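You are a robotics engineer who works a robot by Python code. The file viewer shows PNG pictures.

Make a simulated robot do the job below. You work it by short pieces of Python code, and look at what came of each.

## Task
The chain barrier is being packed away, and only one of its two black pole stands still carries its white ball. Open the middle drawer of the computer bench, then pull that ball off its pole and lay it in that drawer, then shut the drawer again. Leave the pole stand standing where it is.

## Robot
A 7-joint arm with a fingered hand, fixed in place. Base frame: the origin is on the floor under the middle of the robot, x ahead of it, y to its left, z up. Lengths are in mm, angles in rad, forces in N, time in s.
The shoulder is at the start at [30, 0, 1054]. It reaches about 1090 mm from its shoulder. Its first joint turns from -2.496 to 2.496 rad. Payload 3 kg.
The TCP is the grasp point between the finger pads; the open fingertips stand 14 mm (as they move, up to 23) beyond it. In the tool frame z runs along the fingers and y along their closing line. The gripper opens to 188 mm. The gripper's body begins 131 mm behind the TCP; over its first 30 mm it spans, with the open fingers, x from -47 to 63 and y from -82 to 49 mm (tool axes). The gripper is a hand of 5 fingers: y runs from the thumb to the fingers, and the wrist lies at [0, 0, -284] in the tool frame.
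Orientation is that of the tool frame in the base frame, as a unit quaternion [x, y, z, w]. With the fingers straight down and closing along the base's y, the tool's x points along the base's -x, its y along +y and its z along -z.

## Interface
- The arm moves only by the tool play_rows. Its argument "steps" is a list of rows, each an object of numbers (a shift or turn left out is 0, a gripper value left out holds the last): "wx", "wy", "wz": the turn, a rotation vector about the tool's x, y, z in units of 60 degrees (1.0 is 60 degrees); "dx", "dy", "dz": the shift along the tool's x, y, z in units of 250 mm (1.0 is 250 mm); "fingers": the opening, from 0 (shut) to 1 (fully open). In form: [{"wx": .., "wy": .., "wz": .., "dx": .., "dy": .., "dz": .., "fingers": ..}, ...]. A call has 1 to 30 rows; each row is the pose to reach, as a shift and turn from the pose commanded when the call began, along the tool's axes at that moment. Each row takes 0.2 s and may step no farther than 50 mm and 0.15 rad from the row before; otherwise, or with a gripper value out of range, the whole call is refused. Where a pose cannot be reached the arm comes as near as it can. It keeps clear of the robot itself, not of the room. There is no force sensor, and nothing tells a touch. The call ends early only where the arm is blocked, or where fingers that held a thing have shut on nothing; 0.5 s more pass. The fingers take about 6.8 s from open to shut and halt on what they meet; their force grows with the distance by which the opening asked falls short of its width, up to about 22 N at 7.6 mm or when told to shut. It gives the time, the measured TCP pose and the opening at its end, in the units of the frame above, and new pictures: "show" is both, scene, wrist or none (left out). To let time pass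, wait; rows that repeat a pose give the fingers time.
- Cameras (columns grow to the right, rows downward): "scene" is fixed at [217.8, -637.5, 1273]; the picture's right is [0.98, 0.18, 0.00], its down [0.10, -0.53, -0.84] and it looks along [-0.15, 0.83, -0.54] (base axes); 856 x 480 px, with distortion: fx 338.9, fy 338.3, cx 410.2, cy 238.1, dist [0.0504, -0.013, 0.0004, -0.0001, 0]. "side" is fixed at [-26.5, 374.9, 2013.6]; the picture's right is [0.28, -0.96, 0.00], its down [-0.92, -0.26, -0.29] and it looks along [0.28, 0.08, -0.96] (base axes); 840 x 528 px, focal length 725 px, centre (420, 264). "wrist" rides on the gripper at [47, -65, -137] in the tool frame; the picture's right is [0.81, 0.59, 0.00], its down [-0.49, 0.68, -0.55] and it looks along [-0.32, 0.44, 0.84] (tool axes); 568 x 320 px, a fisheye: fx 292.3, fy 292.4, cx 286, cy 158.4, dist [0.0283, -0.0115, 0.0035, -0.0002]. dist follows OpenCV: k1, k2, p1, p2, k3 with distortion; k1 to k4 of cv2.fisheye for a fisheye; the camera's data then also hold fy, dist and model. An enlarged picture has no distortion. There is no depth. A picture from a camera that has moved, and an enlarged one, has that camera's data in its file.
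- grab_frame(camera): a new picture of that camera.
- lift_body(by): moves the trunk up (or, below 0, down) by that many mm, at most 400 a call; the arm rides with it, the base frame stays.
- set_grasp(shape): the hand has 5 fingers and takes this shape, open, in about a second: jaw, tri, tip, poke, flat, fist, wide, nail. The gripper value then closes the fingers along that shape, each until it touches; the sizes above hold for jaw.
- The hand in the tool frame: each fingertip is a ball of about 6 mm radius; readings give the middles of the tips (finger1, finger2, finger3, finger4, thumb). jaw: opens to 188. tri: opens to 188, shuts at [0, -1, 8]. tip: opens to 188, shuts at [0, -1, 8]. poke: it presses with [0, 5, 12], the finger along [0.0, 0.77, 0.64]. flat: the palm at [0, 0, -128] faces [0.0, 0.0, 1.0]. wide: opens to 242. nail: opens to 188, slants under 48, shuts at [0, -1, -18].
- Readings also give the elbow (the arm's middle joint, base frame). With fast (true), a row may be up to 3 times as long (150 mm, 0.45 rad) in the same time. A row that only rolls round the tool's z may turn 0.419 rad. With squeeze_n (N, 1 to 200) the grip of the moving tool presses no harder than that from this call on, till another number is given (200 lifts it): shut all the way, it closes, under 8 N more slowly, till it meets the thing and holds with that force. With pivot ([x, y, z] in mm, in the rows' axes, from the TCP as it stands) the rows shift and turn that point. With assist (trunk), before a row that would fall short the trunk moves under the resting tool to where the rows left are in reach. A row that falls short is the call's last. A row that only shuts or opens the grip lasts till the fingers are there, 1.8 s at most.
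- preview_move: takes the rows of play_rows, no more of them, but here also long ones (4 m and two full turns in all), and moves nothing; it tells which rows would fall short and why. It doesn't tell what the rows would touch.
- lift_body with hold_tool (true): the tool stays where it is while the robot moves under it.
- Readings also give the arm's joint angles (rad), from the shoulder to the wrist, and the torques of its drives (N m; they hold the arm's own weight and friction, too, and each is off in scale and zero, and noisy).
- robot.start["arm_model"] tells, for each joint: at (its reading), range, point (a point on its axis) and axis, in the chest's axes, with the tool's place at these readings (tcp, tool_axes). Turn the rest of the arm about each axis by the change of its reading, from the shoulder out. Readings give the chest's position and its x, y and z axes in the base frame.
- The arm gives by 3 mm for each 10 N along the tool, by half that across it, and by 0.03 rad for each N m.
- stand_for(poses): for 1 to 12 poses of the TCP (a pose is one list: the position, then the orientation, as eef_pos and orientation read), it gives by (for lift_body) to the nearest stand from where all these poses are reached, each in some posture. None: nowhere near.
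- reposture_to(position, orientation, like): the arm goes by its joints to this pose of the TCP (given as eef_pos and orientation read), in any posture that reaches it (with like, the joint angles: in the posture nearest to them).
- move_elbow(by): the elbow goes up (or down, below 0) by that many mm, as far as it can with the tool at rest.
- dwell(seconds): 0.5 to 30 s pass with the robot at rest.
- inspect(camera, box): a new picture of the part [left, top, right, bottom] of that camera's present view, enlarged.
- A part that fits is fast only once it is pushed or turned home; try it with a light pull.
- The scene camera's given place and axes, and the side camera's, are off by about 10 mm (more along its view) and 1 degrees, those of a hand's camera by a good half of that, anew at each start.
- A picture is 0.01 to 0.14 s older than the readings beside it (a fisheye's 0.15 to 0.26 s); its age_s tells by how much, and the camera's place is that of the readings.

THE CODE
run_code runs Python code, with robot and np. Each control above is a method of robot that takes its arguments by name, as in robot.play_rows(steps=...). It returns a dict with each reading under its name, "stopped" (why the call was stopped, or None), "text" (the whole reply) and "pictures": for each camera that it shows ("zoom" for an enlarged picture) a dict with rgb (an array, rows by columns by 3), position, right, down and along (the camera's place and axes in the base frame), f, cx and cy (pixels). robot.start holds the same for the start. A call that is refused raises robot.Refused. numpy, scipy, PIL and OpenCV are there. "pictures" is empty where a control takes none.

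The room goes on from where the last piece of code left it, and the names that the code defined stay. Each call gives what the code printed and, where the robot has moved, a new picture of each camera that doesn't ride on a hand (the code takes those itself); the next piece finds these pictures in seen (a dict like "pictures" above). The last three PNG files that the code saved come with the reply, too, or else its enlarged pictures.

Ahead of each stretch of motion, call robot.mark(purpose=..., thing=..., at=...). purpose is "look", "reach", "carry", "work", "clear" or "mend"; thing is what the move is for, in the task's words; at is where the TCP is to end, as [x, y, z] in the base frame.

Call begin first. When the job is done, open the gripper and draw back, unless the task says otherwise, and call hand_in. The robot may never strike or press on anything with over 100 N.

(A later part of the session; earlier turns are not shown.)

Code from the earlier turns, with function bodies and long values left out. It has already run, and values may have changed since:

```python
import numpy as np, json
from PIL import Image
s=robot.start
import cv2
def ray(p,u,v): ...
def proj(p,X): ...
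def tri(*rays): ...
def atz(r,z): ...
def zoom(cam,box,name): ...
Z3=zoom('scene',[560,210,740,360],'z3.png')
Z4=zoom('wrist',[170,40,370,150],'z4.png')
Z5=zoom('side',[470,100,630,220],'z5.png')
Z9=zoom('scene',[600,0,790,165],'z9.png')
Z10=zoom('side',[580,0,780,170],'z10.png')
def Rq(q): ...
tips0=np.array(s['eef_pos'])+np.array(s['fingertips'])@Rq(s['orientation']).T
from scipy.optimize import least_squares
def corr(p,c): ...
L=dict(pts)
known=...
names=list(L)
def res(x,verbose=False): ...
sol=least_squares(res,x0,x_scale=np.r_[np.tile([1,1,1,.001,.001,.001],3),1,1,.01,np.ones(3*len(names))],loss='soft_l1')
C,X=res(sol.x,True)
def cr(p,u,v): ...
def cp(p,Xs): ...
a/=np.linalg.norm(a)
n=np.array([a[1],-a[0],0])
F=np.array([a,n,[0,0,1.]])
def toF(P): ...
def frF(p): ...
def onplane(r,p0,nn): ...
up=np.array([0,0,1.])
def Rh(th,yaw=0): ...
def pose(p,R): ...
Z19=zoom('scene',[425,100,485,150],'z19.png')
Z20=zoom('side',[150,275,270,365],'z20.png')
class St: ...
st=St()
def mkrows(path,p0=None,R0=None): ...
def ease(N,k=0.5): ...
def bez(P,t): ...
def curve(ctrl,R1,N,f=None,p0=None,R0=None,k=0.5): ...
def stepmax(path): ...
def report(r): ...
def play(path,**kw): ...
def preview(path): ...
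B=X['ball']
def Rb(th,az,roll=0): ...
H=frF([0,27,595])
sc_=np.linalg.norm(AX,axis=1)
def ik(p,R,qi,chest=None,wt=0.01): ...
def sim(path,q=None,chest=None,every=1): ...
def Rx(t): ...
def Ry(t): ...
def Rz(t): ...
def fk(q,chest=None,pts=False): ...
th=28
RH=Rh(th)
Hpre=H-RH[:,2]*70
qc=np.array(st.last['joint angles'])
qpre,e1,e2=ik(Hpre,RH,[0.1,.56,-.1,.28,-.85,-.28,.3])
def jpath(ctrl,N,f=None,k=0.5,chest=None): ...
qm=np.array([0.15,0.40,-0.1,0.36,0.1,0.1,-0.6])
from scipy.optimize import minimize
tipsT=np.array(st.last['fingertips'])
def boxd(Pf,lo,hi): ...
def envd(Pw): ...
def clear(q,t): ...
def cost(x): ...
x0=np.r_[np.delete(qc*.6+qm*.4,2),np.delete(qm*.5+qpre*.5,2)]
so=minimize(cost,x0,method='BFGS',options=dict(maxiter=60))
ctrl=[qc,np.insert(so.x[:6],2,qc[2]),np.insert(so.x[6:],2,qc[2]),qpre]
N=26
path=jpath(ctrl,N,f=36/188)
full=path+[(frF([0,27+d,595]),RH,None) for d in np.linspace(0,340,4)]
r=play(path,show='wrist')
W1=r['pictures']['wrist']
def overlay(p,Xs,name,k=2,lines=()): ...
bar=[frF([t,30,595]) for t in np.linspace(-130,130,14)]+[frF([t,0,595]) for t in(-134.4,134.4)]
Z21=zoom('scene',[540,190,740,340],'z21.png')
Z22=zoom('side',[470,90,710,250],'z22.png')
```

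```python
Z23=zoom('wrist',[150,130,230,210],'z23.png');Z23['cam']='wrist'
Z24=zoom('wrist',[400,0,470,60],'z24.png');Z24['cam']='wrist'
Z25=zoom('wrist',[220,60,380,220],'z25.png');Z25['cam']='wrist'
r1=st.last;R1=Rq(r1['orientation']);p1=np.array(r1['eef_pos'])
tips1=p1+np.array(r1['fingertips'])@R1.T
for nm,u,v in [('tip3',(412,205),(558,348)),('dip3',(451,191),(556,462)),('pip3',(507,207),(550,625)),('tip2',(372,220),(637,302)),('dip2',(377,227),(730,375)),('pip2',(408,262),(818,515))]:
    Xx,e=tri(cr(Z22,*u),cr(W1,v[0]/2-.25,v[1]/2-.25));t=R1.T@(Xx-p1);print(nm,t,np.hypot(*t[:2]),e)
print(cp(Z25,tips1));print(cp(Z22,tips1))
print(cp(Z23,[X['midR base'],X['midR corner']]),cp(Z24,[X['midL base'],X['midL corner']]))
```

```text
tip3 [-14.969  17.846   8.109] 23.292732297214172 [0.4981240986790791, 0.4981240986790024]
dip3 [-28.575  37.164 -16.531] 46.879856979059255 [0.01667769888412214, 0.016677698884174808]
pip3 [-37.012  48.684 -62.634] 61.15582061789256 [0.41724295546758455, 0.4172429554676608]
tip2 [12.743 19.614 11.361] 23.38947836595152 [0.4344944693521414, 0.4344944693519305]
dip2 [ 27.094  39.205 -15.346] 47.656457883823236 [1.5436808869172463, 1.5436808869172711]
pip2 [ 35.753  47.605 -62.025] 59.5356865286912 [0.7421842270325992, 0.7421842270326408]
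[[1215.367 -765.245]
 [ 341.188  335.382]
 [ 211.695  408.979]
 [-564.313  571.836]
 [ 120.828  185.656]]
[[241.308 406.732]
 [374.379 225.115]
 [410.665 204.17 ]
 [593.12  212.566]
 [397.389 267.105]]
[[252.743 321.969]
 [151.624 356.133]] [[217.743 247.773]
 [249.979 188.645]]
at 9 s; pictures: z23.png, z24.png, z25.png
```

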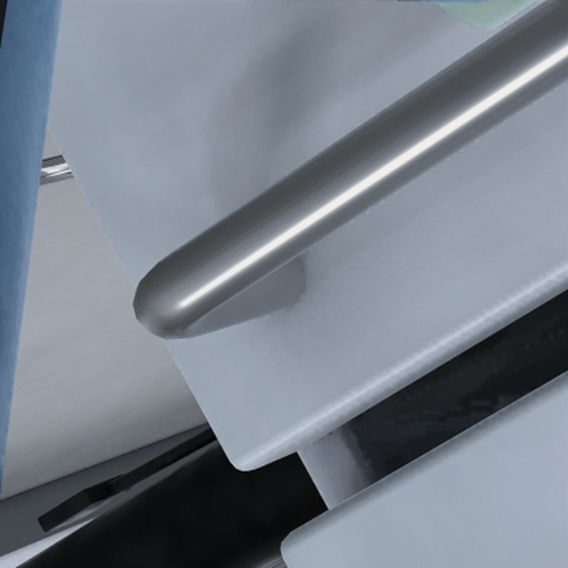

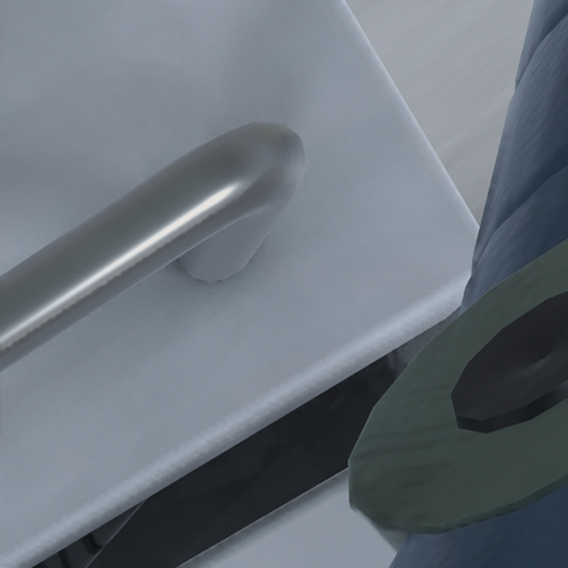

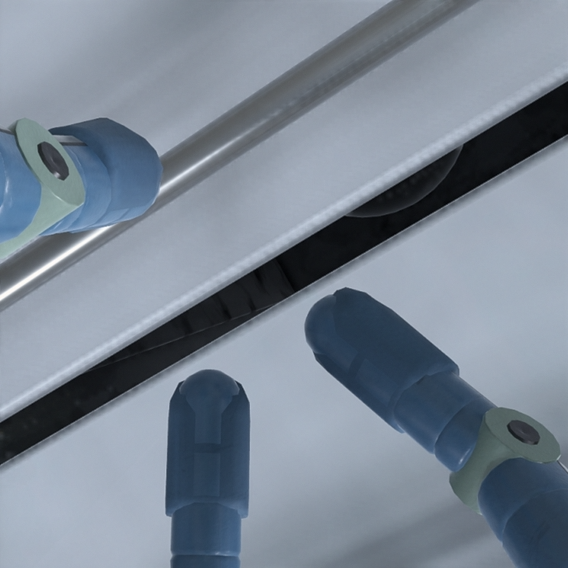

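```python
L['midR base']=L['midR base']+[(Z23,272,282)]
L['midL base']=L['midL base']+[(Z24,214,236)]
tips0=np.vstack([tips0[:5],tips1])
known+=[(Z25,338,325,6),(Z25,208,402,7),(Z25,118,174,9),(Z22,243,408,5),(Z22,412,205,7),(Z22,600,214,8)]
x0=sol.x.copy()
sol=least_squares(res,x0,x_scale=np.r_[np.tile([1,1,1,.001,.001,.001],3),1,1,.01,np.ones(3*len(names))],loss='soft_l1')
C,X=res(sol.x,True)
for k in names[:10]: print(k,toF(X[k]))
def barfit(obs):
    A=[];b=[]
    for p,u,v in obs:
        o,d=cr(p,u,v);o=toF(o);d=F@d
        nn=np.array([d[2],-d[1]]);nn/=np.linalg.norm(nn);A.append(nn);b.append(nn@o[1:])
    x=np.linalg.lstsq(np.array(A),np.array(b),rcond=None)[0];return x,np.array(A)@x-b
print(barfit([(Z4,270,285),(Z5,480,218),(Z3,410,247),(Z25,300,89),(Z25,200,159),(Z22,330,200)]))
```

```text
{'scene': array([ 1.684,  2.628,  3.142, -0.002, -0.009, -0.004]), 'side': array([ 4.697,  0.988, -5.859,  0.008,  0.001,  0.006]), 'wrist': array([ 2.176, -0.319,  0.204,  0.005, -0.003, -0.016])} 198.52595081638339 268.3262485020612 17.20897044004121
midL base [662.23  373.155 593.299]
midR base [852.608 182.78  592.263]
lowL base [661.714 372.886 453.217]
lowR base [852.369 182.947 452.866]
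midL corner [645.246 350.827 594.087]
midR corner [831.579 165.393 593.507]
lowL corner [644.92  350.559 454.043]
lowR corner [831.269 165.554 453.856]
table corner [494.925 438.113 849.432]
ball [122.988 776.01  913.99 ]
lowdrawer BL [644.546 392.279 357.698]
bnc1 [750.776 180.023 871.2  ]
bnc2 [762.247 166.093 871.972]
bnc5 [799.47  126.618 870.767]
logger back top [853.582 296.667 897.645]
logger cable [812.343 267.961 868.671]
adapter A [702.741 556.381 891.919]
adapter A2 [792.103 478.585 892.654]
2.2836918338730547 0.46986844025937796
midL base [-135.525   -2.801  593.299]
midR base [133.706  -3.582 592.263]
lowL base [-135.698   -2.246  453.217]
lowR base [133.42   -3.53  452.866]
midL corner [-131.666   24.985  594.087]
midR corner [131.21   23.59  593.507]
lowL corner [-131.706   25.405  454.043]
lowR corner [130.877  23.696 453.856]
table corner [-299.55    70.042  849.432]
ball [-801.407   95.562  913.99 ]
(array([ 27.314, 592.911]), array([ 0.271, -0.529, -0.742,  0.479,  0.034,  0.59 ]))
at 9 s; pictures: none, as the robot has not moved
```

```python
BAR=frF([0,27.3,593]);H=BAR+RH[:,2]*3
robot.mark(purpose='reach',thing='handle of the middle drawer',at=[float(v) for v in H])
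path=curve([H],RH,7,k=0.8)+[(H,RH,0.0)]
r=play(path,show='wrist')
W2=r['pictures']['wrist'];W2['cam']='wrist'
bar=[frF([t,27.3,593]) for t in np.linspace(-130,130,14)]
overlay(W2,bar,'w2.png')
Z26=zoom('wrist',[230,70,350,190],'z26.png')
Z27=zoom('side',[510,100,660,200],'z27.png')
```

```text
time_s: 12.2
eef_pos: [737.7, 259.2, 589.5]
orientation: [0.328, 0.793, 0.474, 0.198]
width: 0.0
shape: tri
fingertips: [[134.1, -43.1, -13.7], [4.0, 5.2, 8.4], [-3.8, 5.1, 7.8], [-129.9, -42.5, -10.3], [-0.7, -2.0, 5.8]]
joint angles: [-0.223, 0.6, 0.093, 0.215, -1.031, -0.265, 0.497]
joint torques: [1.39, -20.33, 0.03, -3.68, 0.21, -2.62, 0.0]
elbow: [435.4, 46.4, 914.0]
joints allow a turn about the tool's z of: [2.443, -3.84]
trunk travel left (down, up): [-17.0, 473.0]
chest position: [0.3, -0.2, 995.2]
chest axes: [[1.0, 0.0, -0.0003], [0.0, 1.0, -0.0001], [0.0003, 0.0001, 1.0]]
stopped: None F: [ -1.503  24.024 589.5  ] err [-0.615  1.508 -2.092] [ 0.003  0.    -0.004]
at 12 s; pictures: scene, side, w2.png, z26.png, z27.png
```

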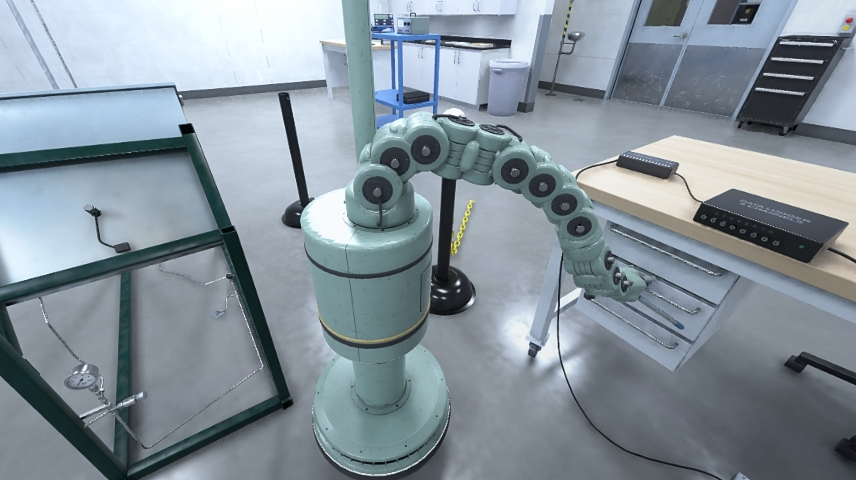

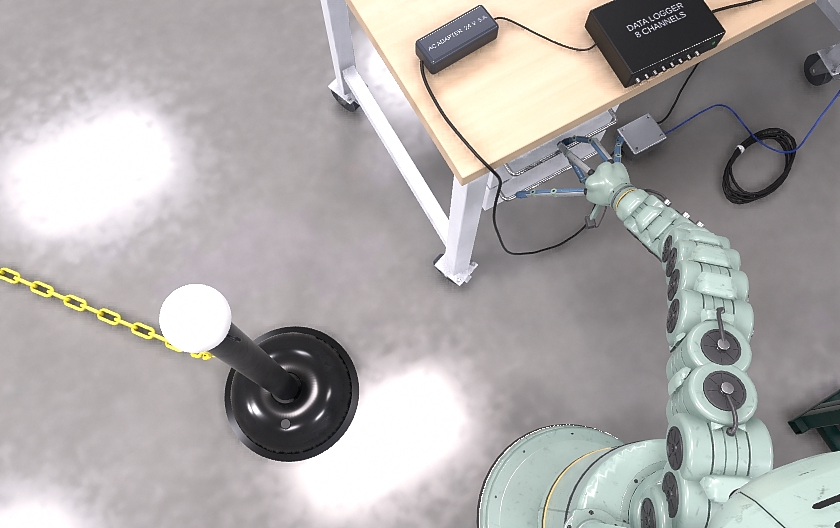

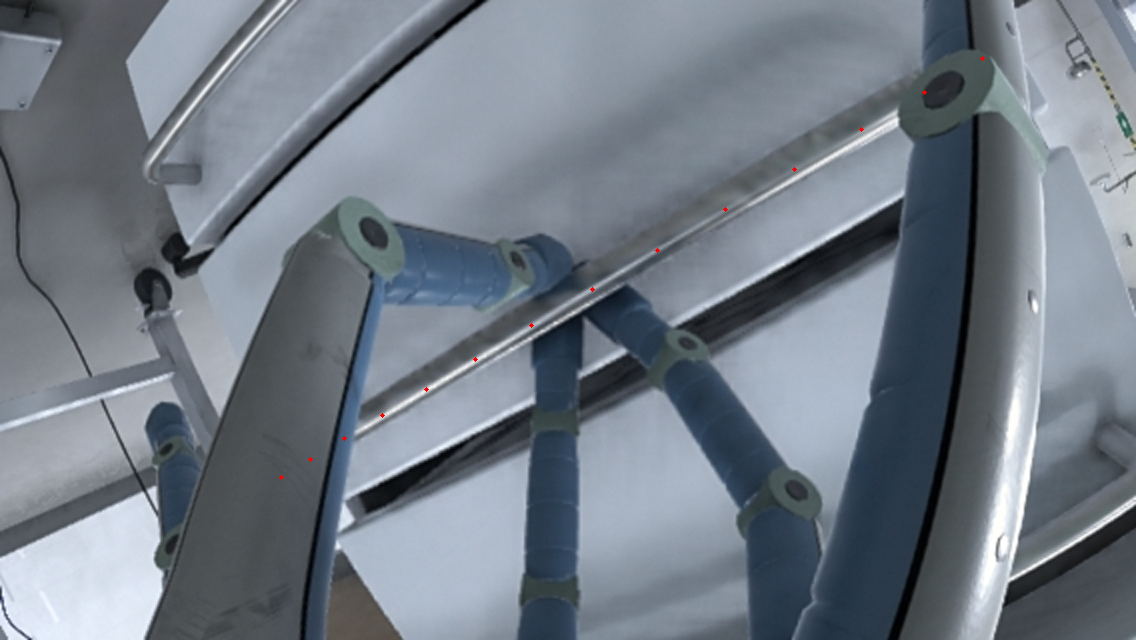

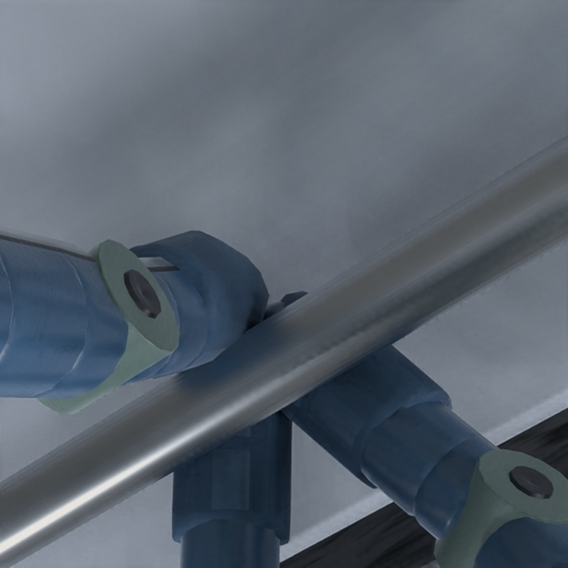

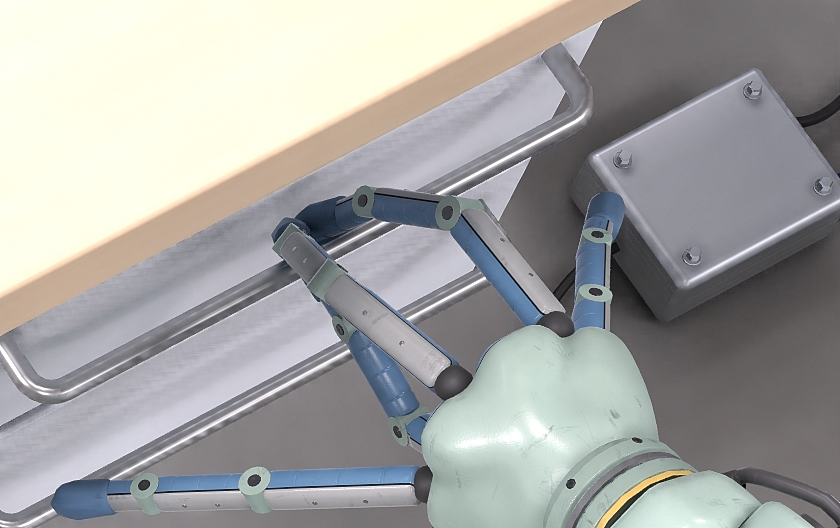

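```python
a2=(X['midR base']-X['midL base'])+(X['lowR base']-X['lowL base']);a2[2]=0;a2/=np.linalg.norm(a2);n2=np.array([a2[1],-a2[0],0]);print(n2)
Hg=H-up*1.5
robot.mark(purpose='work',thing='middle drawer',at=[float(v) for v in Hg+n2*220])
path=curve([Hg+n2*220],RH,18,k=0.8)
r=play(path,show='wrist')
W3=r['pictures']['wrist'];W3['cam']='wrist'
overlay(W3,[b+n2*220 for b in bar],'w3.png')
Z28=zoom('side',[450,80,730,280],'z28.png');Z28['cam']='side'
Z29=zoom('scene',[490,200,750,400],'z29.png');Z29['cam']='scene'
```

```text
[-0.706 -0.708  0.   ]
time_s: 16.2
eef_pos: [584.5, 105.0, 589.2]
orientation: [0.327, 0.793, 0.474, 0.199]
width: 0.0
shape: tri
fingertips: [[118.5, -39.5, -2.2], [4.0, 5.2, 8.4], [-3.8, 5.1, 7.8], [-103.8, -32.5, 6.3], [-0.2, -1.3, 6.5]]
joint angles: [-0.072, 0.536, 0.361, 0.396, -1.419, -0.37, -0.044]
joint torques: [2.88, -17.07, 0.97, -2.71, -0.37, -3.59, 0.15]
elbow: [372.4, -117.4, 943.4]
joints allow a turn about the tool's z of: [3.142, -3.142]
trunk travel left (down, up): [-17.0, 473.0]
chest position: [1.0, 1.2, 993.0]
chest axes: [[1.0, 0.0001, -0.0002], [-0.0001, 1.0, -0.0005], [0.0002, 0.0005, 1.0]]
stopped: None F: [ -0.168 241.386 589.2  ] err [ 1.601  3.019 -0.892] [ 0.002 -0.    -0.006]
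at 16 s; pictures: scene, side, w3.png, z28.png, z29.png
```

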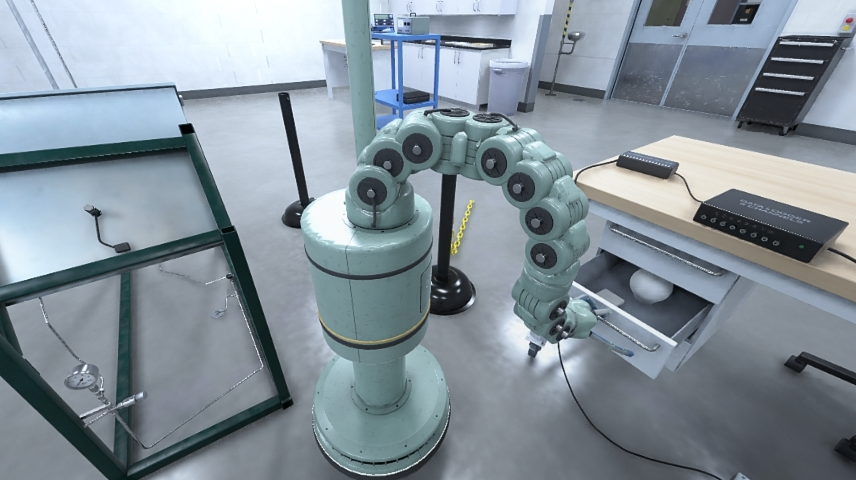

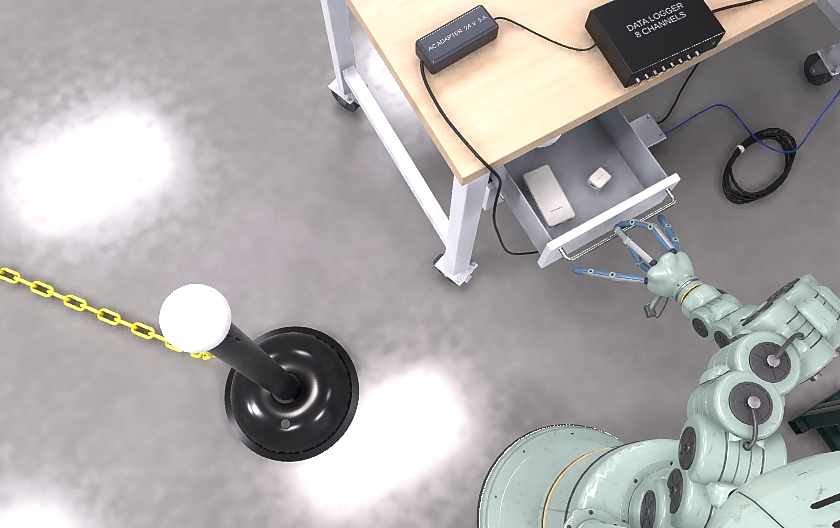

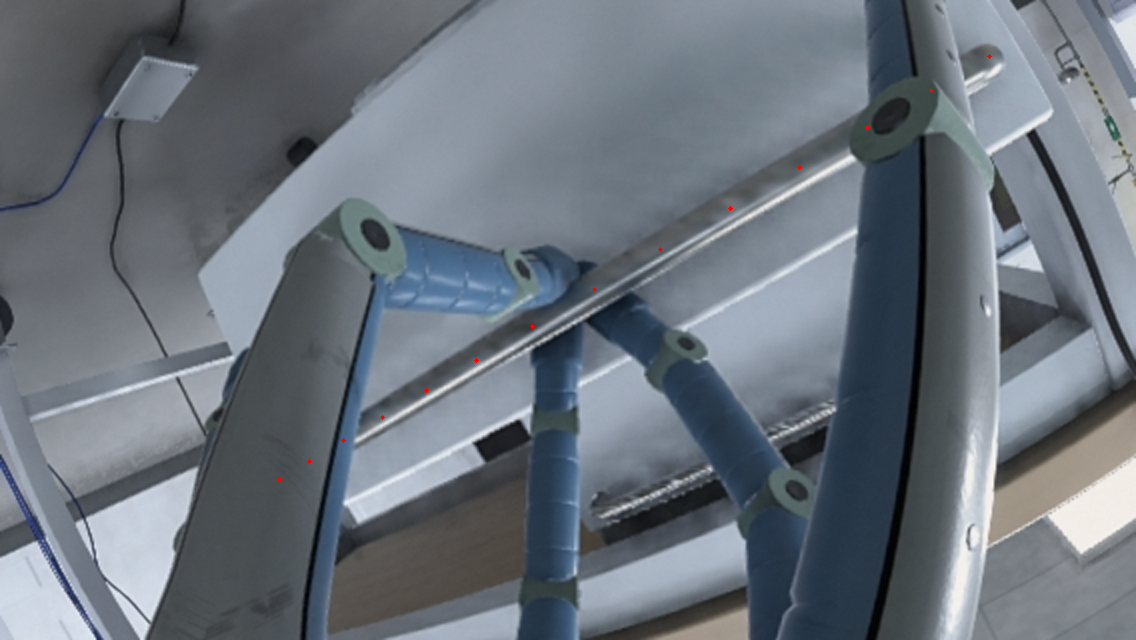

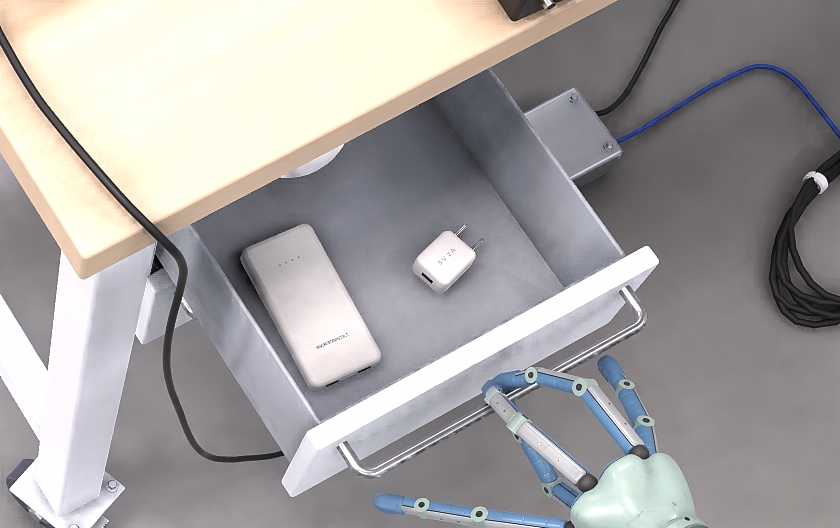

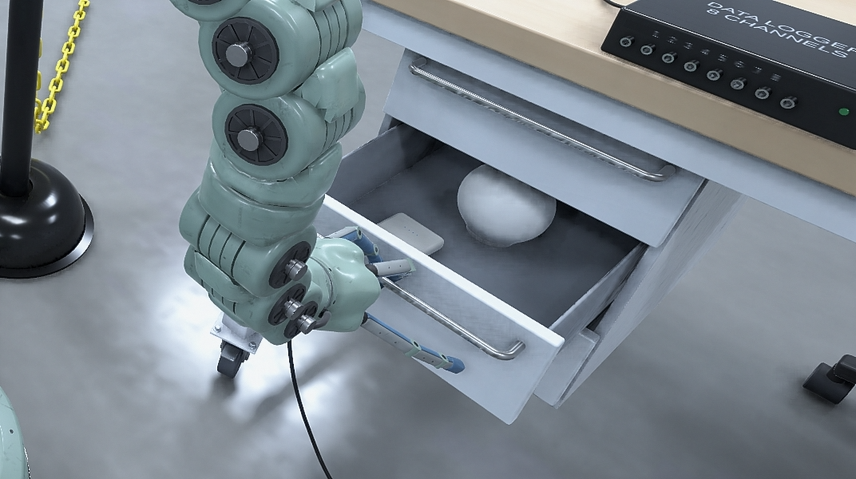

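```python
Z30=zoom('scene',[615,255,690,315],'z30.png');Z30['cam']='scene'
Z31=zoom('side',[500,120,660,235],'z31.png');Z31['cam']='side'
Z32=zoom('scene',[565,240,725,380],'z32.png');Z32['cam']='scene'
```

```text
at 16 s; pictures: z30.png, z31.png, z32.png
```

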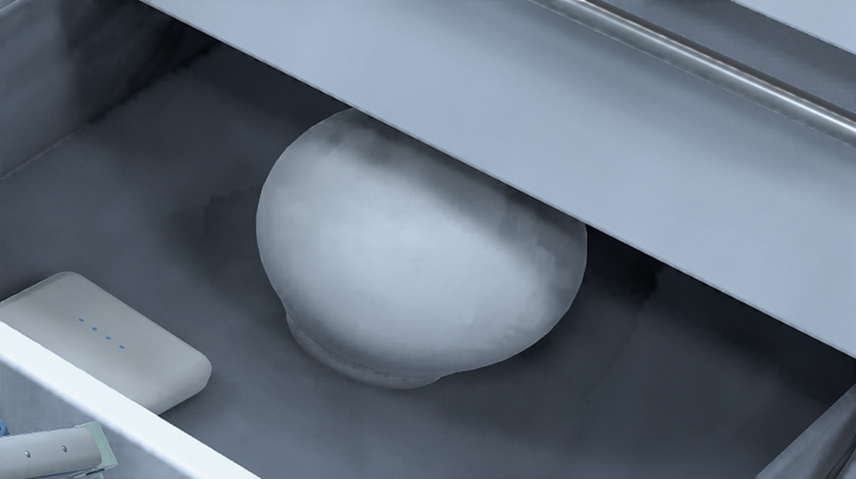

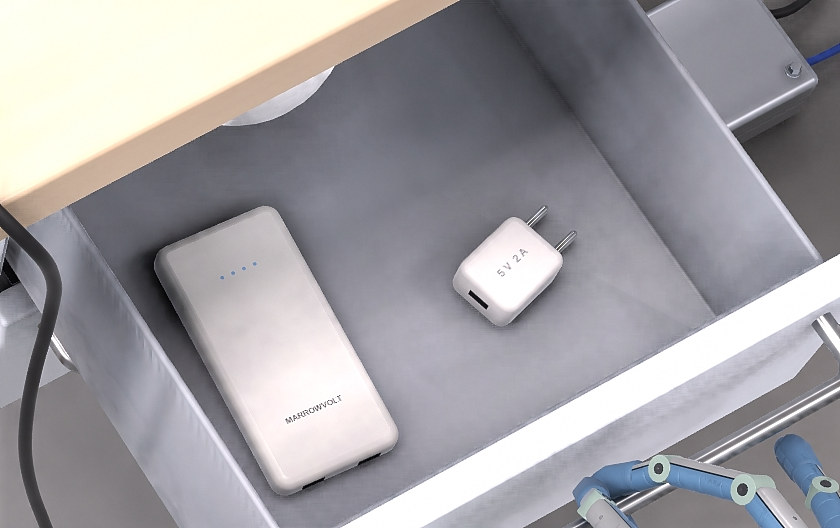

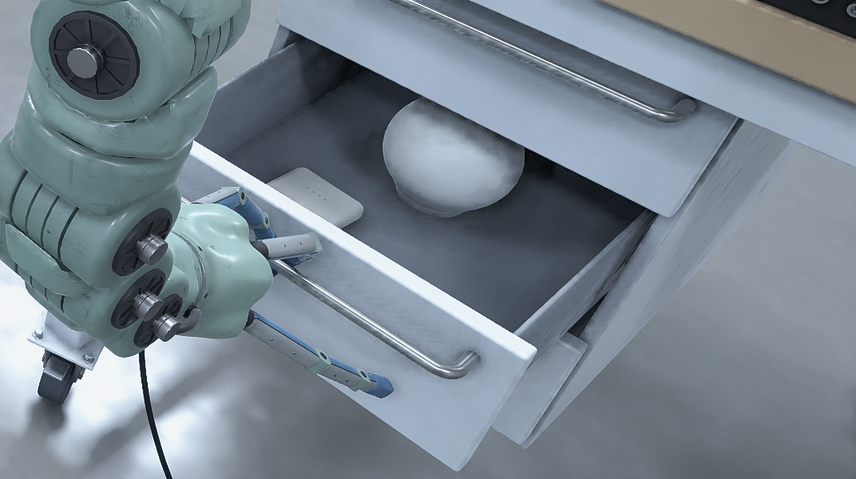

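```python
for u,v in (((81,320),(222,277)),((122,347),(255,264))):
    Xx,e=tri(cr(Z30,*u),cr(Z31,*v));print('led',toF(Xx),e)
def sphfit(obs,x0,R=None):
    rs=[cr(p,u,v) for p,u,v in obs]
    f=lambda x:[np.linalg.norm(np.cross(x[:3]-o,d))-(x[3] if R is None else R) for o,d in rs]
    so=least_squares(f,np.r_[x0,53]);return so.x,np.abs(so.fun).max()
ob=[(Z30,u,v) for u,v in [(350,108),(300,135),(268,175),(257,225),(268,277),(480,369),(530,346),(570,303),(587,245)]]+[(Z31,u,v) for u,v in [(230,126),(270,120),(305,101),(332,70)]]
x,e=sphfit(ob,frF([0,-20,570]));print('other ball',toF(x[:3]),x[3],e)
x,e=sphfit(ob,frF([0,-20,570]),53.5);print('other ball',toF(x[:3]),e);OB=x[:3]
ob2=[(Z19,u,v) for u,v in [(414,78),(330,110),(280,205),(305,295),(539,208),(505,120),(505,297)]]+[(Z20,u,v) for u,v in [(340,52),(124,255),(546,250),(330,456),(190,110),(480,110),(480,395)]]
x,e=sphfit(ob2,B);print('ball',x,e);B=x[:3];RB=x[3]
for z in (500,505,510):
    print(z)
    print(' floor/right wall',toF(atz(cr(Z31,600,155),z)),toF(atz(cr(Z31,715,312),z)),' floor/left wall',toF(atz(cr(Z30,0,178),z)),toF(atz(cr(Z30,215,45),z)))
    print(' plug rim',[ (toF(atz(cr(Z30,*u),z))-toF(OB))[:2].round(1) for u in [(288,325),(310,358),(350,380),(400,389),(435,381)]])
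print('bank',[toF(atz(cr(Z31,*u),516)).round() for u in [(152,250),(272,203),(402,440),(280,497)]])
print('charger',[toF(atz(cr(Z31,*u),520)).round() for u in [(451,280),(515,214),(566,260),(502,328),(547,206),(577,232)]])
print('front',[toF(atz(cr(Z28,*u),629)).round() for u in [(306,433),(317,450),(645,246),(659,261)]])
for u,v in (((650,15),None),((822,262),None)): print('right wall top',toF(onplane(cr(Z31,*u),frF([143,0,0]),a)),toF(atz(cr(Z31,*u),610)))
for u in ((513,333),(645,210)): print('right wall top scene',toF(onplane(cr(Z32,*u),frF([143,0,0]),a)),toF(atz(cr(Z32,*u),610)))
for u in ((217,92),(300,40)): print('left wall top scene',toF(onplane(cr(Z32,*u),frF([-143,0,0]),a)),toF(atz(cr(Z32,*u),610)))
print('top drawer lower edge',toF(onplane(cr(Z25,400,283+100),frF([0,-3,0]),n)),toF(onplane(cr(Z25,480,193),frF([0,-3,0]),n)),'mid upper edge',toF(onplane(cr(Z25,480,134),frF([0,-3,0]),n)))
```

```text
led [-65.911  36.034 512.633] [0.10343717067295329, 0.10343717067296788]
led [-47.975  37.958 512.791] [0.07146006288001598, 0.07146006287999518]
other ball [ -0.895 -66.544 554.234] 53.706398769042615 0.48388742710260857
other ball [ -0.858 -66.254 554.342] 0.6541296173510602
ball [122.825 776.065 912.038  53.374] 0.5750194079286288
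500
 floor/right wall [139.387  67.942 500.   ] [141.442 166.596 500.   ]  floor/left wall [-142.392  -37.898  500.   ] [-142.076 -211.873  500.   ]
 plug rim [array([-21.7,  18.7]), array([-6.5, 30.9]), array([ 9. , 30.5]), array([22.7, 19.3]), array([28.2,  3. ])]
505
 floor/right wall [136.889  69.328 505.   ] [138.937 167.657 505.   ]  floor/left wall [-139.725  -31.002  505.   ] [-139.412 -203.846  505.   ]
 plug rim [array([-19.8,  25.7]), array([-4.7, 37.8]), array([10.7, 37.4]), array([24.3, 26.3]), array([29.8, 10.1])]
510
 floor/right wall [134.391  70.714 510.   ] [136.432 168.718 510.   ]  floor/left wall [-137.058  -24.106  510.   ] [-136.747 -195.818  510.   ]
 plug rim [array([-17.9,  32.6]), array([-3. , 44.7]), array([12.4, 44.3]), array([25.9, 33.2]), array([31.4, 17.2])]
bank [array([-89.,   8., 516.]), array([-25.,  15., 516.]), array([-36., 152., 516.]), array([-103.,  148.,  516.])]
charger [array([ 28.,  94., 520.]), array([ 75.,  80., 520.]), array([ 83., 112., 520.]), array([ 36., 127., 520.]), array([ 91.,  84., 520.]), array([ 96., 103., 520.])]
front [array([-165.,  200.,  629.]), array([-165.,  215.,  629.]), array([152., 198., 629.]), array([154., 214., 629.])]
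right wall top [143.     50.856 614.558] [145.475  49.434 610.   ]
right wall top [143.    193.441 610.816] [143.442 193.27  610.   ]
right wall top scene [143.    183.823 608.025] [143.373 186.33  610.   ]
right wall top scene [143.    -30.528 613.323] [142.368 -35.866 610.   ]
left wall top scene [-143.     104.128  606.424] [-140.783  109.085  610.   ]
left wall top scene [-143.     -26.836  612.792] [-144.748  -31.302  610.   ]
top drawer lower edge [ -3.104  -3.    661.434] [-42.722  -3.    630.786] mid upper edge [-49.479  -3.    618.833]
at 16 s; pictures: none, as the robot has not moved
```

```python
robot.mark(purpose='work',thing='middle drawer',at=[float(v) for v in Hg+n2*310])
path=curve([Hg+n2*310],RH,10,k=0.8)
r=play(path,show='wrist')
W4=r['pictures']['wrist'];W4['cam']='wrist'
overlay(W4,[b+n2*310 for b in bar],'w4.png')
Z33=zoom('side',[490,105,720,300],'z33.png');Z33['cam']='side'
Z34=zoom('scene',[545,240,725,400],'z34.png');Z34['cam']='scene'
```

```text
time_s: 18.5
eef_pos: [520.8, 40.3, 587.8]
orientation: [0.329, 0.792, 0.475, 0.198]
width: 0.0
shape: tri
fingertips: [[118.5, -39.5, -2.2], [4.0, 5.2, 8.4], [-3.8, 5.1, 7.8], [-103.8, -32.5, 6.3], [-0.2, -1.3, 6.5]]
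joint angles: [0.159, 0.532, 0.41, 0.422, -1.688, -0.36, -0.162]
joint torques: [2.54, -17.68, 1.06, -2.72, -0.13, -4.27, 0.03]
elbow: [317.8, -198.6, 942.3]
joints allow a turn about the tool's z of: [3.142, -2.967]
trunk travel left (down, up): [-17.0, 473.0]
chest position: [0.9, 0.9, 993.1]
chest axes: [[1.0, 0.0, -0.0002], [0.0, 1.0, -0.0001], [0.0002, 0.0001, 1.0]]
stopped: None F: [  0.801 332.176 587.8  ] err [ 1.481  2.018 -2.292] [ 0.001 -0.    -0.001]
at 19 s; pictures: scene, side, w4.png, z33.png, z34.png
```

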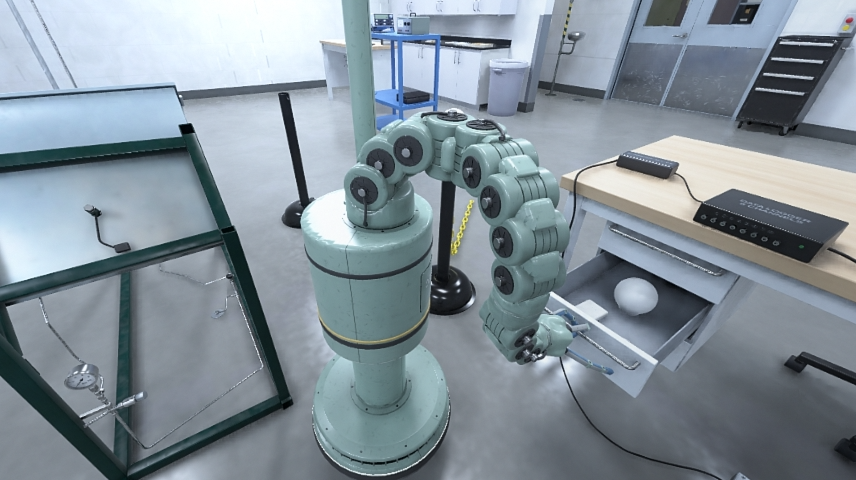

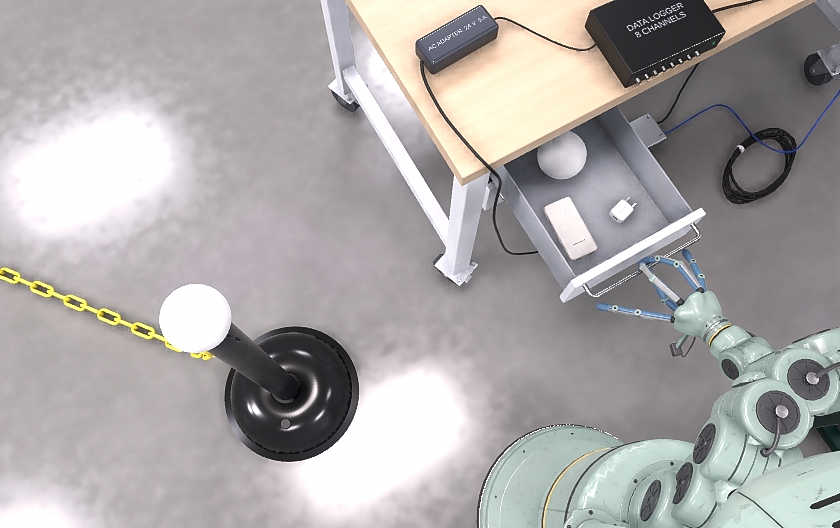

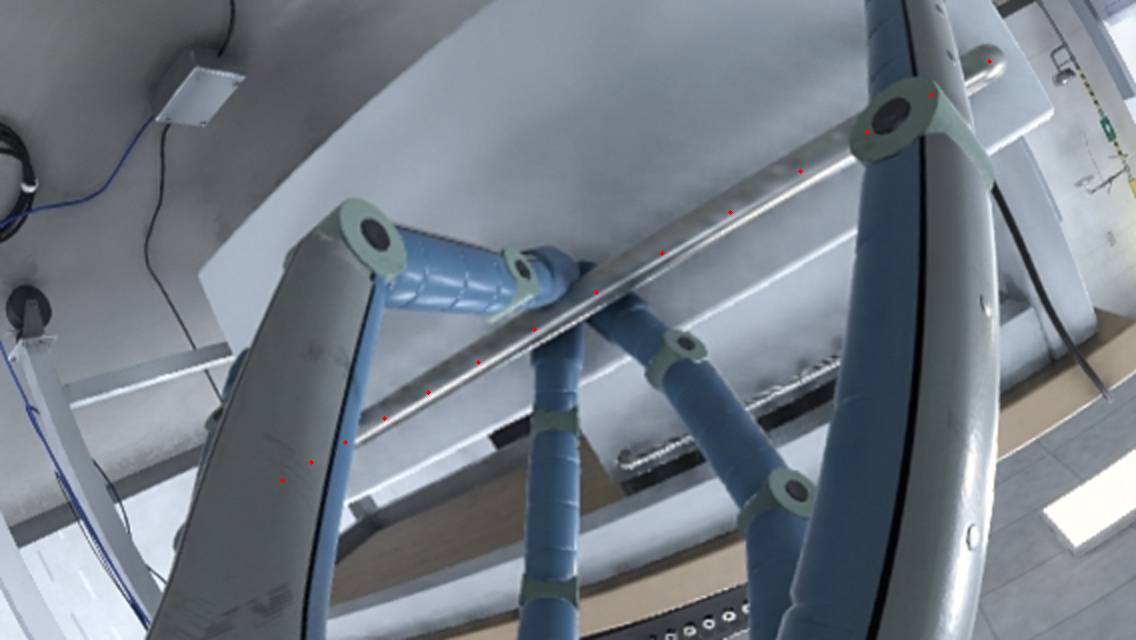

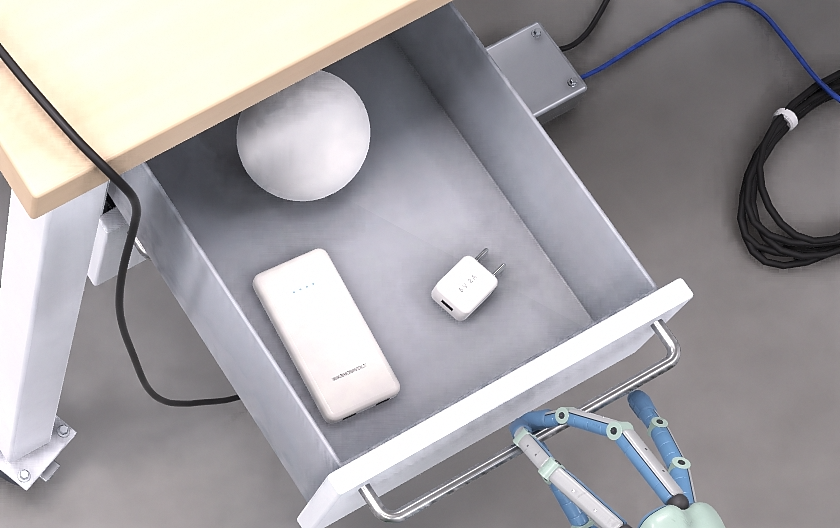

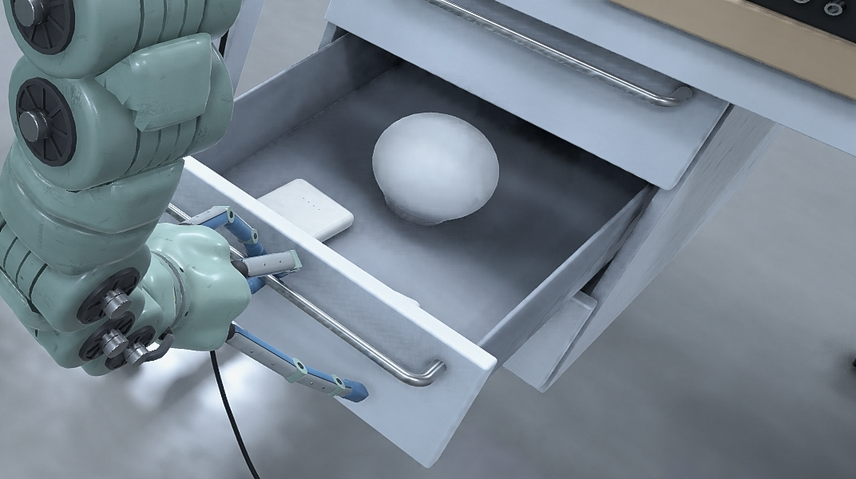

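```python
ob=[(Z34,u,v) for u,v in [(430,112),(372,160),(499,170),(478,209),(390,124),(478,130)]]+[(Z33,u,v) for u,v in [(236,138),(370,130),(300,202),(255,181),(350,181),(350,85)]]
x,e=sphfit(ob,frF([0,20,554]));print('other ball',toF(x[:3]),x[3],e);OB=x[:3]
bank=np.array([toF(atz(cr(Z33,*u),512)) for u in [(251,278),(325,246),(402,393),(326,425)]]);print(bank)
chg=np.array([toF(atz(cr(Z33,*u),519)) for u in [(429,293),(466,253),(487,248),(505,265),(500,283),(462,323)]]);print(chg)
print('front',[toF(atz(cr(Z33,*u),622)).round() for u in [(326,474),(336,494),(680,278),(694,295)]])
for nm,u,v in [('dip',(270,343),(418,434)),('pip',(315,270),(450,354)),('mcp',(408,172),(484,200))]:
    Xx,e=tri(cr(Z9,*u),cr(Z10,*v));t=Rq(s['orientation']).T@(Xx-np.array(s['eef_pos']));print(nm,t,np.hypot(*t[:2]),e)
for ch in (993,1050,1100,1140):
  for th in (50,54,58,62,65):
    Rg=Rb(th,83,36)
    out=[ik(B+Rg[:,2]*12+up*d,Rg,[-1.45,.42,0,0,0,.4,-1.],chest=[0,0,ch]) for d in (0,50)]
    print(ch,th,out[0][0],round(out[0][1],1),out[1][0],round(out[1][1],1))
```

```text
other ball [ -0.863  23.636 554.475] 53.782347117829346 0.8627605765494479
[[ -89.47    98.228  512.   ]
 [ -20.912  103.916  512.   ]
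 [ -35.802  242.312  512.   ]
 [-104.093  235.274  512.   ]]
[[ 28.161 182.049 519.   ]
 [ 74.262 167.421 519.   ]
 [ 91.842 172.143 519.   ]
 [ 96.296 191.856 519.   ]
 [ 83.783 203.022 519.   ]
 [ 37.132 216.955 519.   ]]
front [array([-162.,  286.,  622.]), array([-164.,  302.,  622.]), array([158., 286., 622.]), array([159., 303., 622.])]
dip [ 88.854 -29.528 -25.62 ] 93.63195384749373 [0.8839938688592847, 0.8839938688593166]
pip [ 74.941 -24.93  -72.378] 78.97867661563821 [0.5550095929707975, 0.555009592970601]
mcp [  36.46   -12.225 -129.755] 38.45479258785306 [0.5535852247426546, 0.5535852247425567]
993 50 [-2.176  0.414  0.475  0.033 -0.099  0.317  0.367] 0.0 [-2.111  0.394  0.421  0.02  -0.15   0.355  0.409] 0.0
993 54 [-1.983  0.411  0.351  0.046 -0.11   0.342  0.448] 0.0 [-1.861  0.391  0.264  0.041 -0.124  0.376  0.501] 0.0
993 58 [-1.756  0.424  0.201  0.034 -0.062  0.384  0.526] 0.0 [-1.617  0.426  0.106 -0.011 -0.034  0.447  0.575] 0.0
993 62 [-1.46   0.493  0.005 -0.083 -0.001  0.501  0.629] 0.4 [-1.453  0.469  0.    -0.086 -0.002  0.522  0.632] 6.8
993 65 [-1.453  0.495  0.    -0.087 -0.002  0.515  0.632] 7.9 [-1.453  0.469  0.    -0.087 -0.002  0.533  0.632] 14.3
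1050 50 [-2.189  0.437  0.497  0.059 -0.024  0.269  0.325] 0.0 [-2.18   0.417  0.48   0.036 -0.091  0.312  0.361] 0.0
1050 54 [-2.037  0.437  0.395  0.06  -0.051  0.3    0.403] 0.0 [-1.994  0.414  0.359  0.048 -0.104  0.337  0.441] 0.0
1050 58 [-1.848  0.444  0.268  0.053 -0.044  0.337  0.483] 0.0 [-1.771  0.426  0.211  0.038 -0.062  0.378  0.521] 0.0
1050 62 [-1.646  0.472  0.13   0.005 -0.007  0.404  0.559] 0.0 [-1.507  0.482  0.036 -0.058 -0.001  0.479  0.612] 0.0
1050 65 [-1.453  0.525  0.001 -0.087 -0.001  0.49   0.632] 2.6 [-1.453  0.498  0.    -0.087 -0.002  0.512  0.632] 7.1
1100 50 [-2.157  0.458  0.485  0.085  0.058  0.224  0.286] 0.0 [-2.189  0.437  0.497  0.059 -0.024  0.269  0.325] 0.0
1100 54 [-2.033  0.462  0.4    0.076  0.018  0.261  0.371] 0.0 [-2.037  0.437  0.395  0.06  -0.051  0.3    0.403] 0.0
1100 58 [-1.878  0.469  0.292  0.062  0.003  0.303  0.453] 0.0 [-1.848  0.444  0.268  0.053 -0.044  0.337  0.483] 0.0
1100 62 [-1.699  0.49   0.169  0.024  0.012  0.361  0.532] 0.0 [-1.646  0.472  0.13   0.005 -0.007  0.404  0.559] 0.0
1100 65 [-1.496  0.538  0.03  -0.062  0.008  0.446  0.616] 0.1 [-1.453  0.525  0.001 -0.087 -0.001  0.49   0.632] 2.6
1140 50 [-2.105  0.477  0.456  0.106  0.138  0.188  0.248] 0.0 [-2.166  0.454  0.49   0.079  0.04   0.233  0.294] 0.0
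1140 54 [-2.005  0.484  0.384  0.088  0.084  0.231  0.347] 0.0 [-2.037  0.457  0.401  0.073  0.003  0.269  0.378] 0.0
1140 58 [-1.873  0.492  0.291  0.067  0.052  0.277  0.435] 0.0 [-1.876  0.464  0.29   0.06  -0.008  0.309  0.458] 0.0
1140 62 [-1.712  0.511  0.178  0.029  0.038  0.335  0.519] 0.0 [-1.692  0.485  0.163  0.022  0.006  0.368  0.536] 0.0
1140 65 [-1.538  0.548  0.059 -0.04   0.021  0.407  0.598] 0.0 [-1.467  0.542  0.01  -0.078  0.002  0.464  0.627] 0.2
at 19 s; pictures: none, as the robot has not moved
```

```python
from scipy.optimize import fsolve, differential_evolution
def finger(r):
    def pts_(x):
        P=[np.array([38,-130.])];ang=x[0]
        for l,dl in((71,0),(48.6,x[1]),(34,0.78*x[1])):
            ang-=dl;P.append(P[-1]+l*np.array([np.sin(ang),np.cos(ang)]))
        return np.array(P)
    return pts_(fsolve(lambda x:pts_(x)[-1]-[r,8],[0.5,0.6]))
for r_ in (23.4,57,65,100): print(r_,finger(r_).round(1).tolist())
azs=np.radians([-18,54,126,198,270])
def handpts(r):
    P=finger(r);out=[];rad=[]
    for az in azs:
        for i,(r0,r1) in enumerate(((9,10),(10,9),(9,6.3))):
            for t in np.linspace(0,1,6):
                q=P[i]*(1-t)+P[i+1]*t;out.append([q[0]*np.cos(az),q[0]*np.sin(az),q[1]]);rad.append(r0*(1-t)+r1*t)
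    out+=[[0,0,-155],[47,-65,-145],[0,0,-224],[0,0,-284]];rad+=[52,28,55,65]
    return np.array(out),np.array(rad)
def polyd(Pf,poly,ztop):
    p=Pf[:,None,:2];A=poly[None,:,:2];Bq=np.roll(poly,-1,0)[None,:,:2]
    t=np.clip(((p-A)*(Bq-A)).sum(-1)/((Bq-A)**2).sum(-1),0,1)
    d=np.linalg.norm(p-(A+t[...,None]*(Bq-A)),axis=-1).min(1)
    cs=(Bq-A)[...,0]*(p-A)[...,1]-(Bq-A)[...,1]*(p-A)[...,0];ins=(cs>0).all(1)|(cs<0).all(1)
    d=np.where(ins,0,d);dz=Pf[:,2]-ztop
    return np.where(ins,dz,np.hypot(d,np.maximum(dz,0)))
OBF=toF(OB)
def dists(Pf):
    return dict(bank=polyd(Pf,bank,513),chg=polyd(Pf,chg,523),ball=np.linalg.norm(Pf-OBF,axis=1)-53.6,
      right=boxd(Pf,[141,-200,495],[146,290,611]),left=boxd(Pf,[-146,-200,495],[-141,290,611]),front=boxd(Pf,[-162,286,490],[162,305,624]),
      cab=boxd(Pf,[-162,-400,629],[162,-3,800]),tophandle=boxd(Pf,[-140,-3,718],[140,33,738]),table=boxd(Pf,[-300,-600,770],[1200,72,850]),logger=boxd(Pf,[45,-90,850],[290,78,900]))
thg=56;cdep=11
HP,HR=handpts(64)
def place_eval(aa,nn,az,roll,th=thg,verbose=False):
    R=Rb(th,az,roll);c=frF([aa,nn,554.5]);p=c+R[:,2]*cdep
    Pf=toF(p+HP@R.T);d={k:(v-HR).min() for k,v in dists(Pf).items()}
    db={k:(v-53.5).min() for k,v in dists(toF(c)[None]).items()}
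    if verbose: print({k:round(v) for k,v in d.items()},{k:round(v) for k,v in db.items()},'floor',(Pf[:,2]-HR).min()-499)
    return min(min(d.values()),min(db.values()))
for az in (-45,-30,-15,0,15,30,45):
  for roll in (36,24,48,12,60,0):
    so=minimize(lambda x:-place_eval(x[0],x[1],az,roll),[60,120],method='Nelder-Mead')
    print(az,roll,so.x.round(),round(-so.fun,1))
```

```text
23.4 [[38.0, -130.0], [61.1, -62.9], [47.2, -16.3], [23.4, 8.0]]
57 [[38.0, -130.0], [76.1, -70.1], [73.9, -21.5], [57.0, 8.0]]
65 [[38.0, -130.0], [78.2, -71.5], [79.2, -22.9], [65.0, 8.0]]
100 [[38.0, -130.0], [77.8, -71.2], [94.5, -25.6], [100.0, 8.0]]
-45 36 [ 30. 136.] -0.2
-45 24 [ 50. 134.] -3.2
-45 48 [ 32. 137.] -1.5
-45 12 [ 62. 135.] -8.4
-45 60 [ 21. 152.] -9.6
-45 0 [ 86. 132.] -4.8
-30 36 [ 66. 114.] 2.9
-30 24 [ 81. 107.] -2.8
-30 48 [ 42. 127.] 4.1
-30 12 [ 72. 134.] -8.4
-30 60 [ 36. 136.] -1.3
-30 0 [ 25. 148.] -7.6
-15 36 [ 81. 100.] -1.8
-15 24 [ 64. 129.] -14.5
-15 48 [ 66. 111.] 2.3
-15 12 [ 63. 137.] -8.4
-15 60 [ 45. 125.] 4.6
-15 0 [ 40. 135.] -1.6
0 36 [ 65. 119.] -16.3
0 24 [ 60. 126.] -14.5
0 48 [79. 98.] -2.8
0 12 [ 60. 126.] -8.4
0 60 [ 69. 107.] 2.1
0 0 [ 60. 123.] 3.0
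15 36 [ 60. 120.] -16.3
15 24 [ 60. 120.] -7.6
15 48 [ 70. 111.] -14.1
15 12 [ 60. 119.] 2.9
15 60 [75. 99.] -4.0
15 0 [ 49. 129.] 1.0
30 36 [ 64. 116.] -7.5
30 24 [ 58. 116.] 1.7
30 48 [ 66. 114.] -14.1
30 12 [ 49. 129.] 0.5
30 60 [ 63. 114.] -16.7
30 0 [ 72. 101.] -5.6
45 36 [ 56. 116.] 0.9
45 24 [ 65. 106.] -1.4
45 48 [ 61. 112.] -8.0
45 12 [ 64. 108.] -10.8
45 60 [ 63. 114.] -16.7
45 0 [ 66. 109.] -14.7
at 19 s; pictures: none, as the robot has not moved
```

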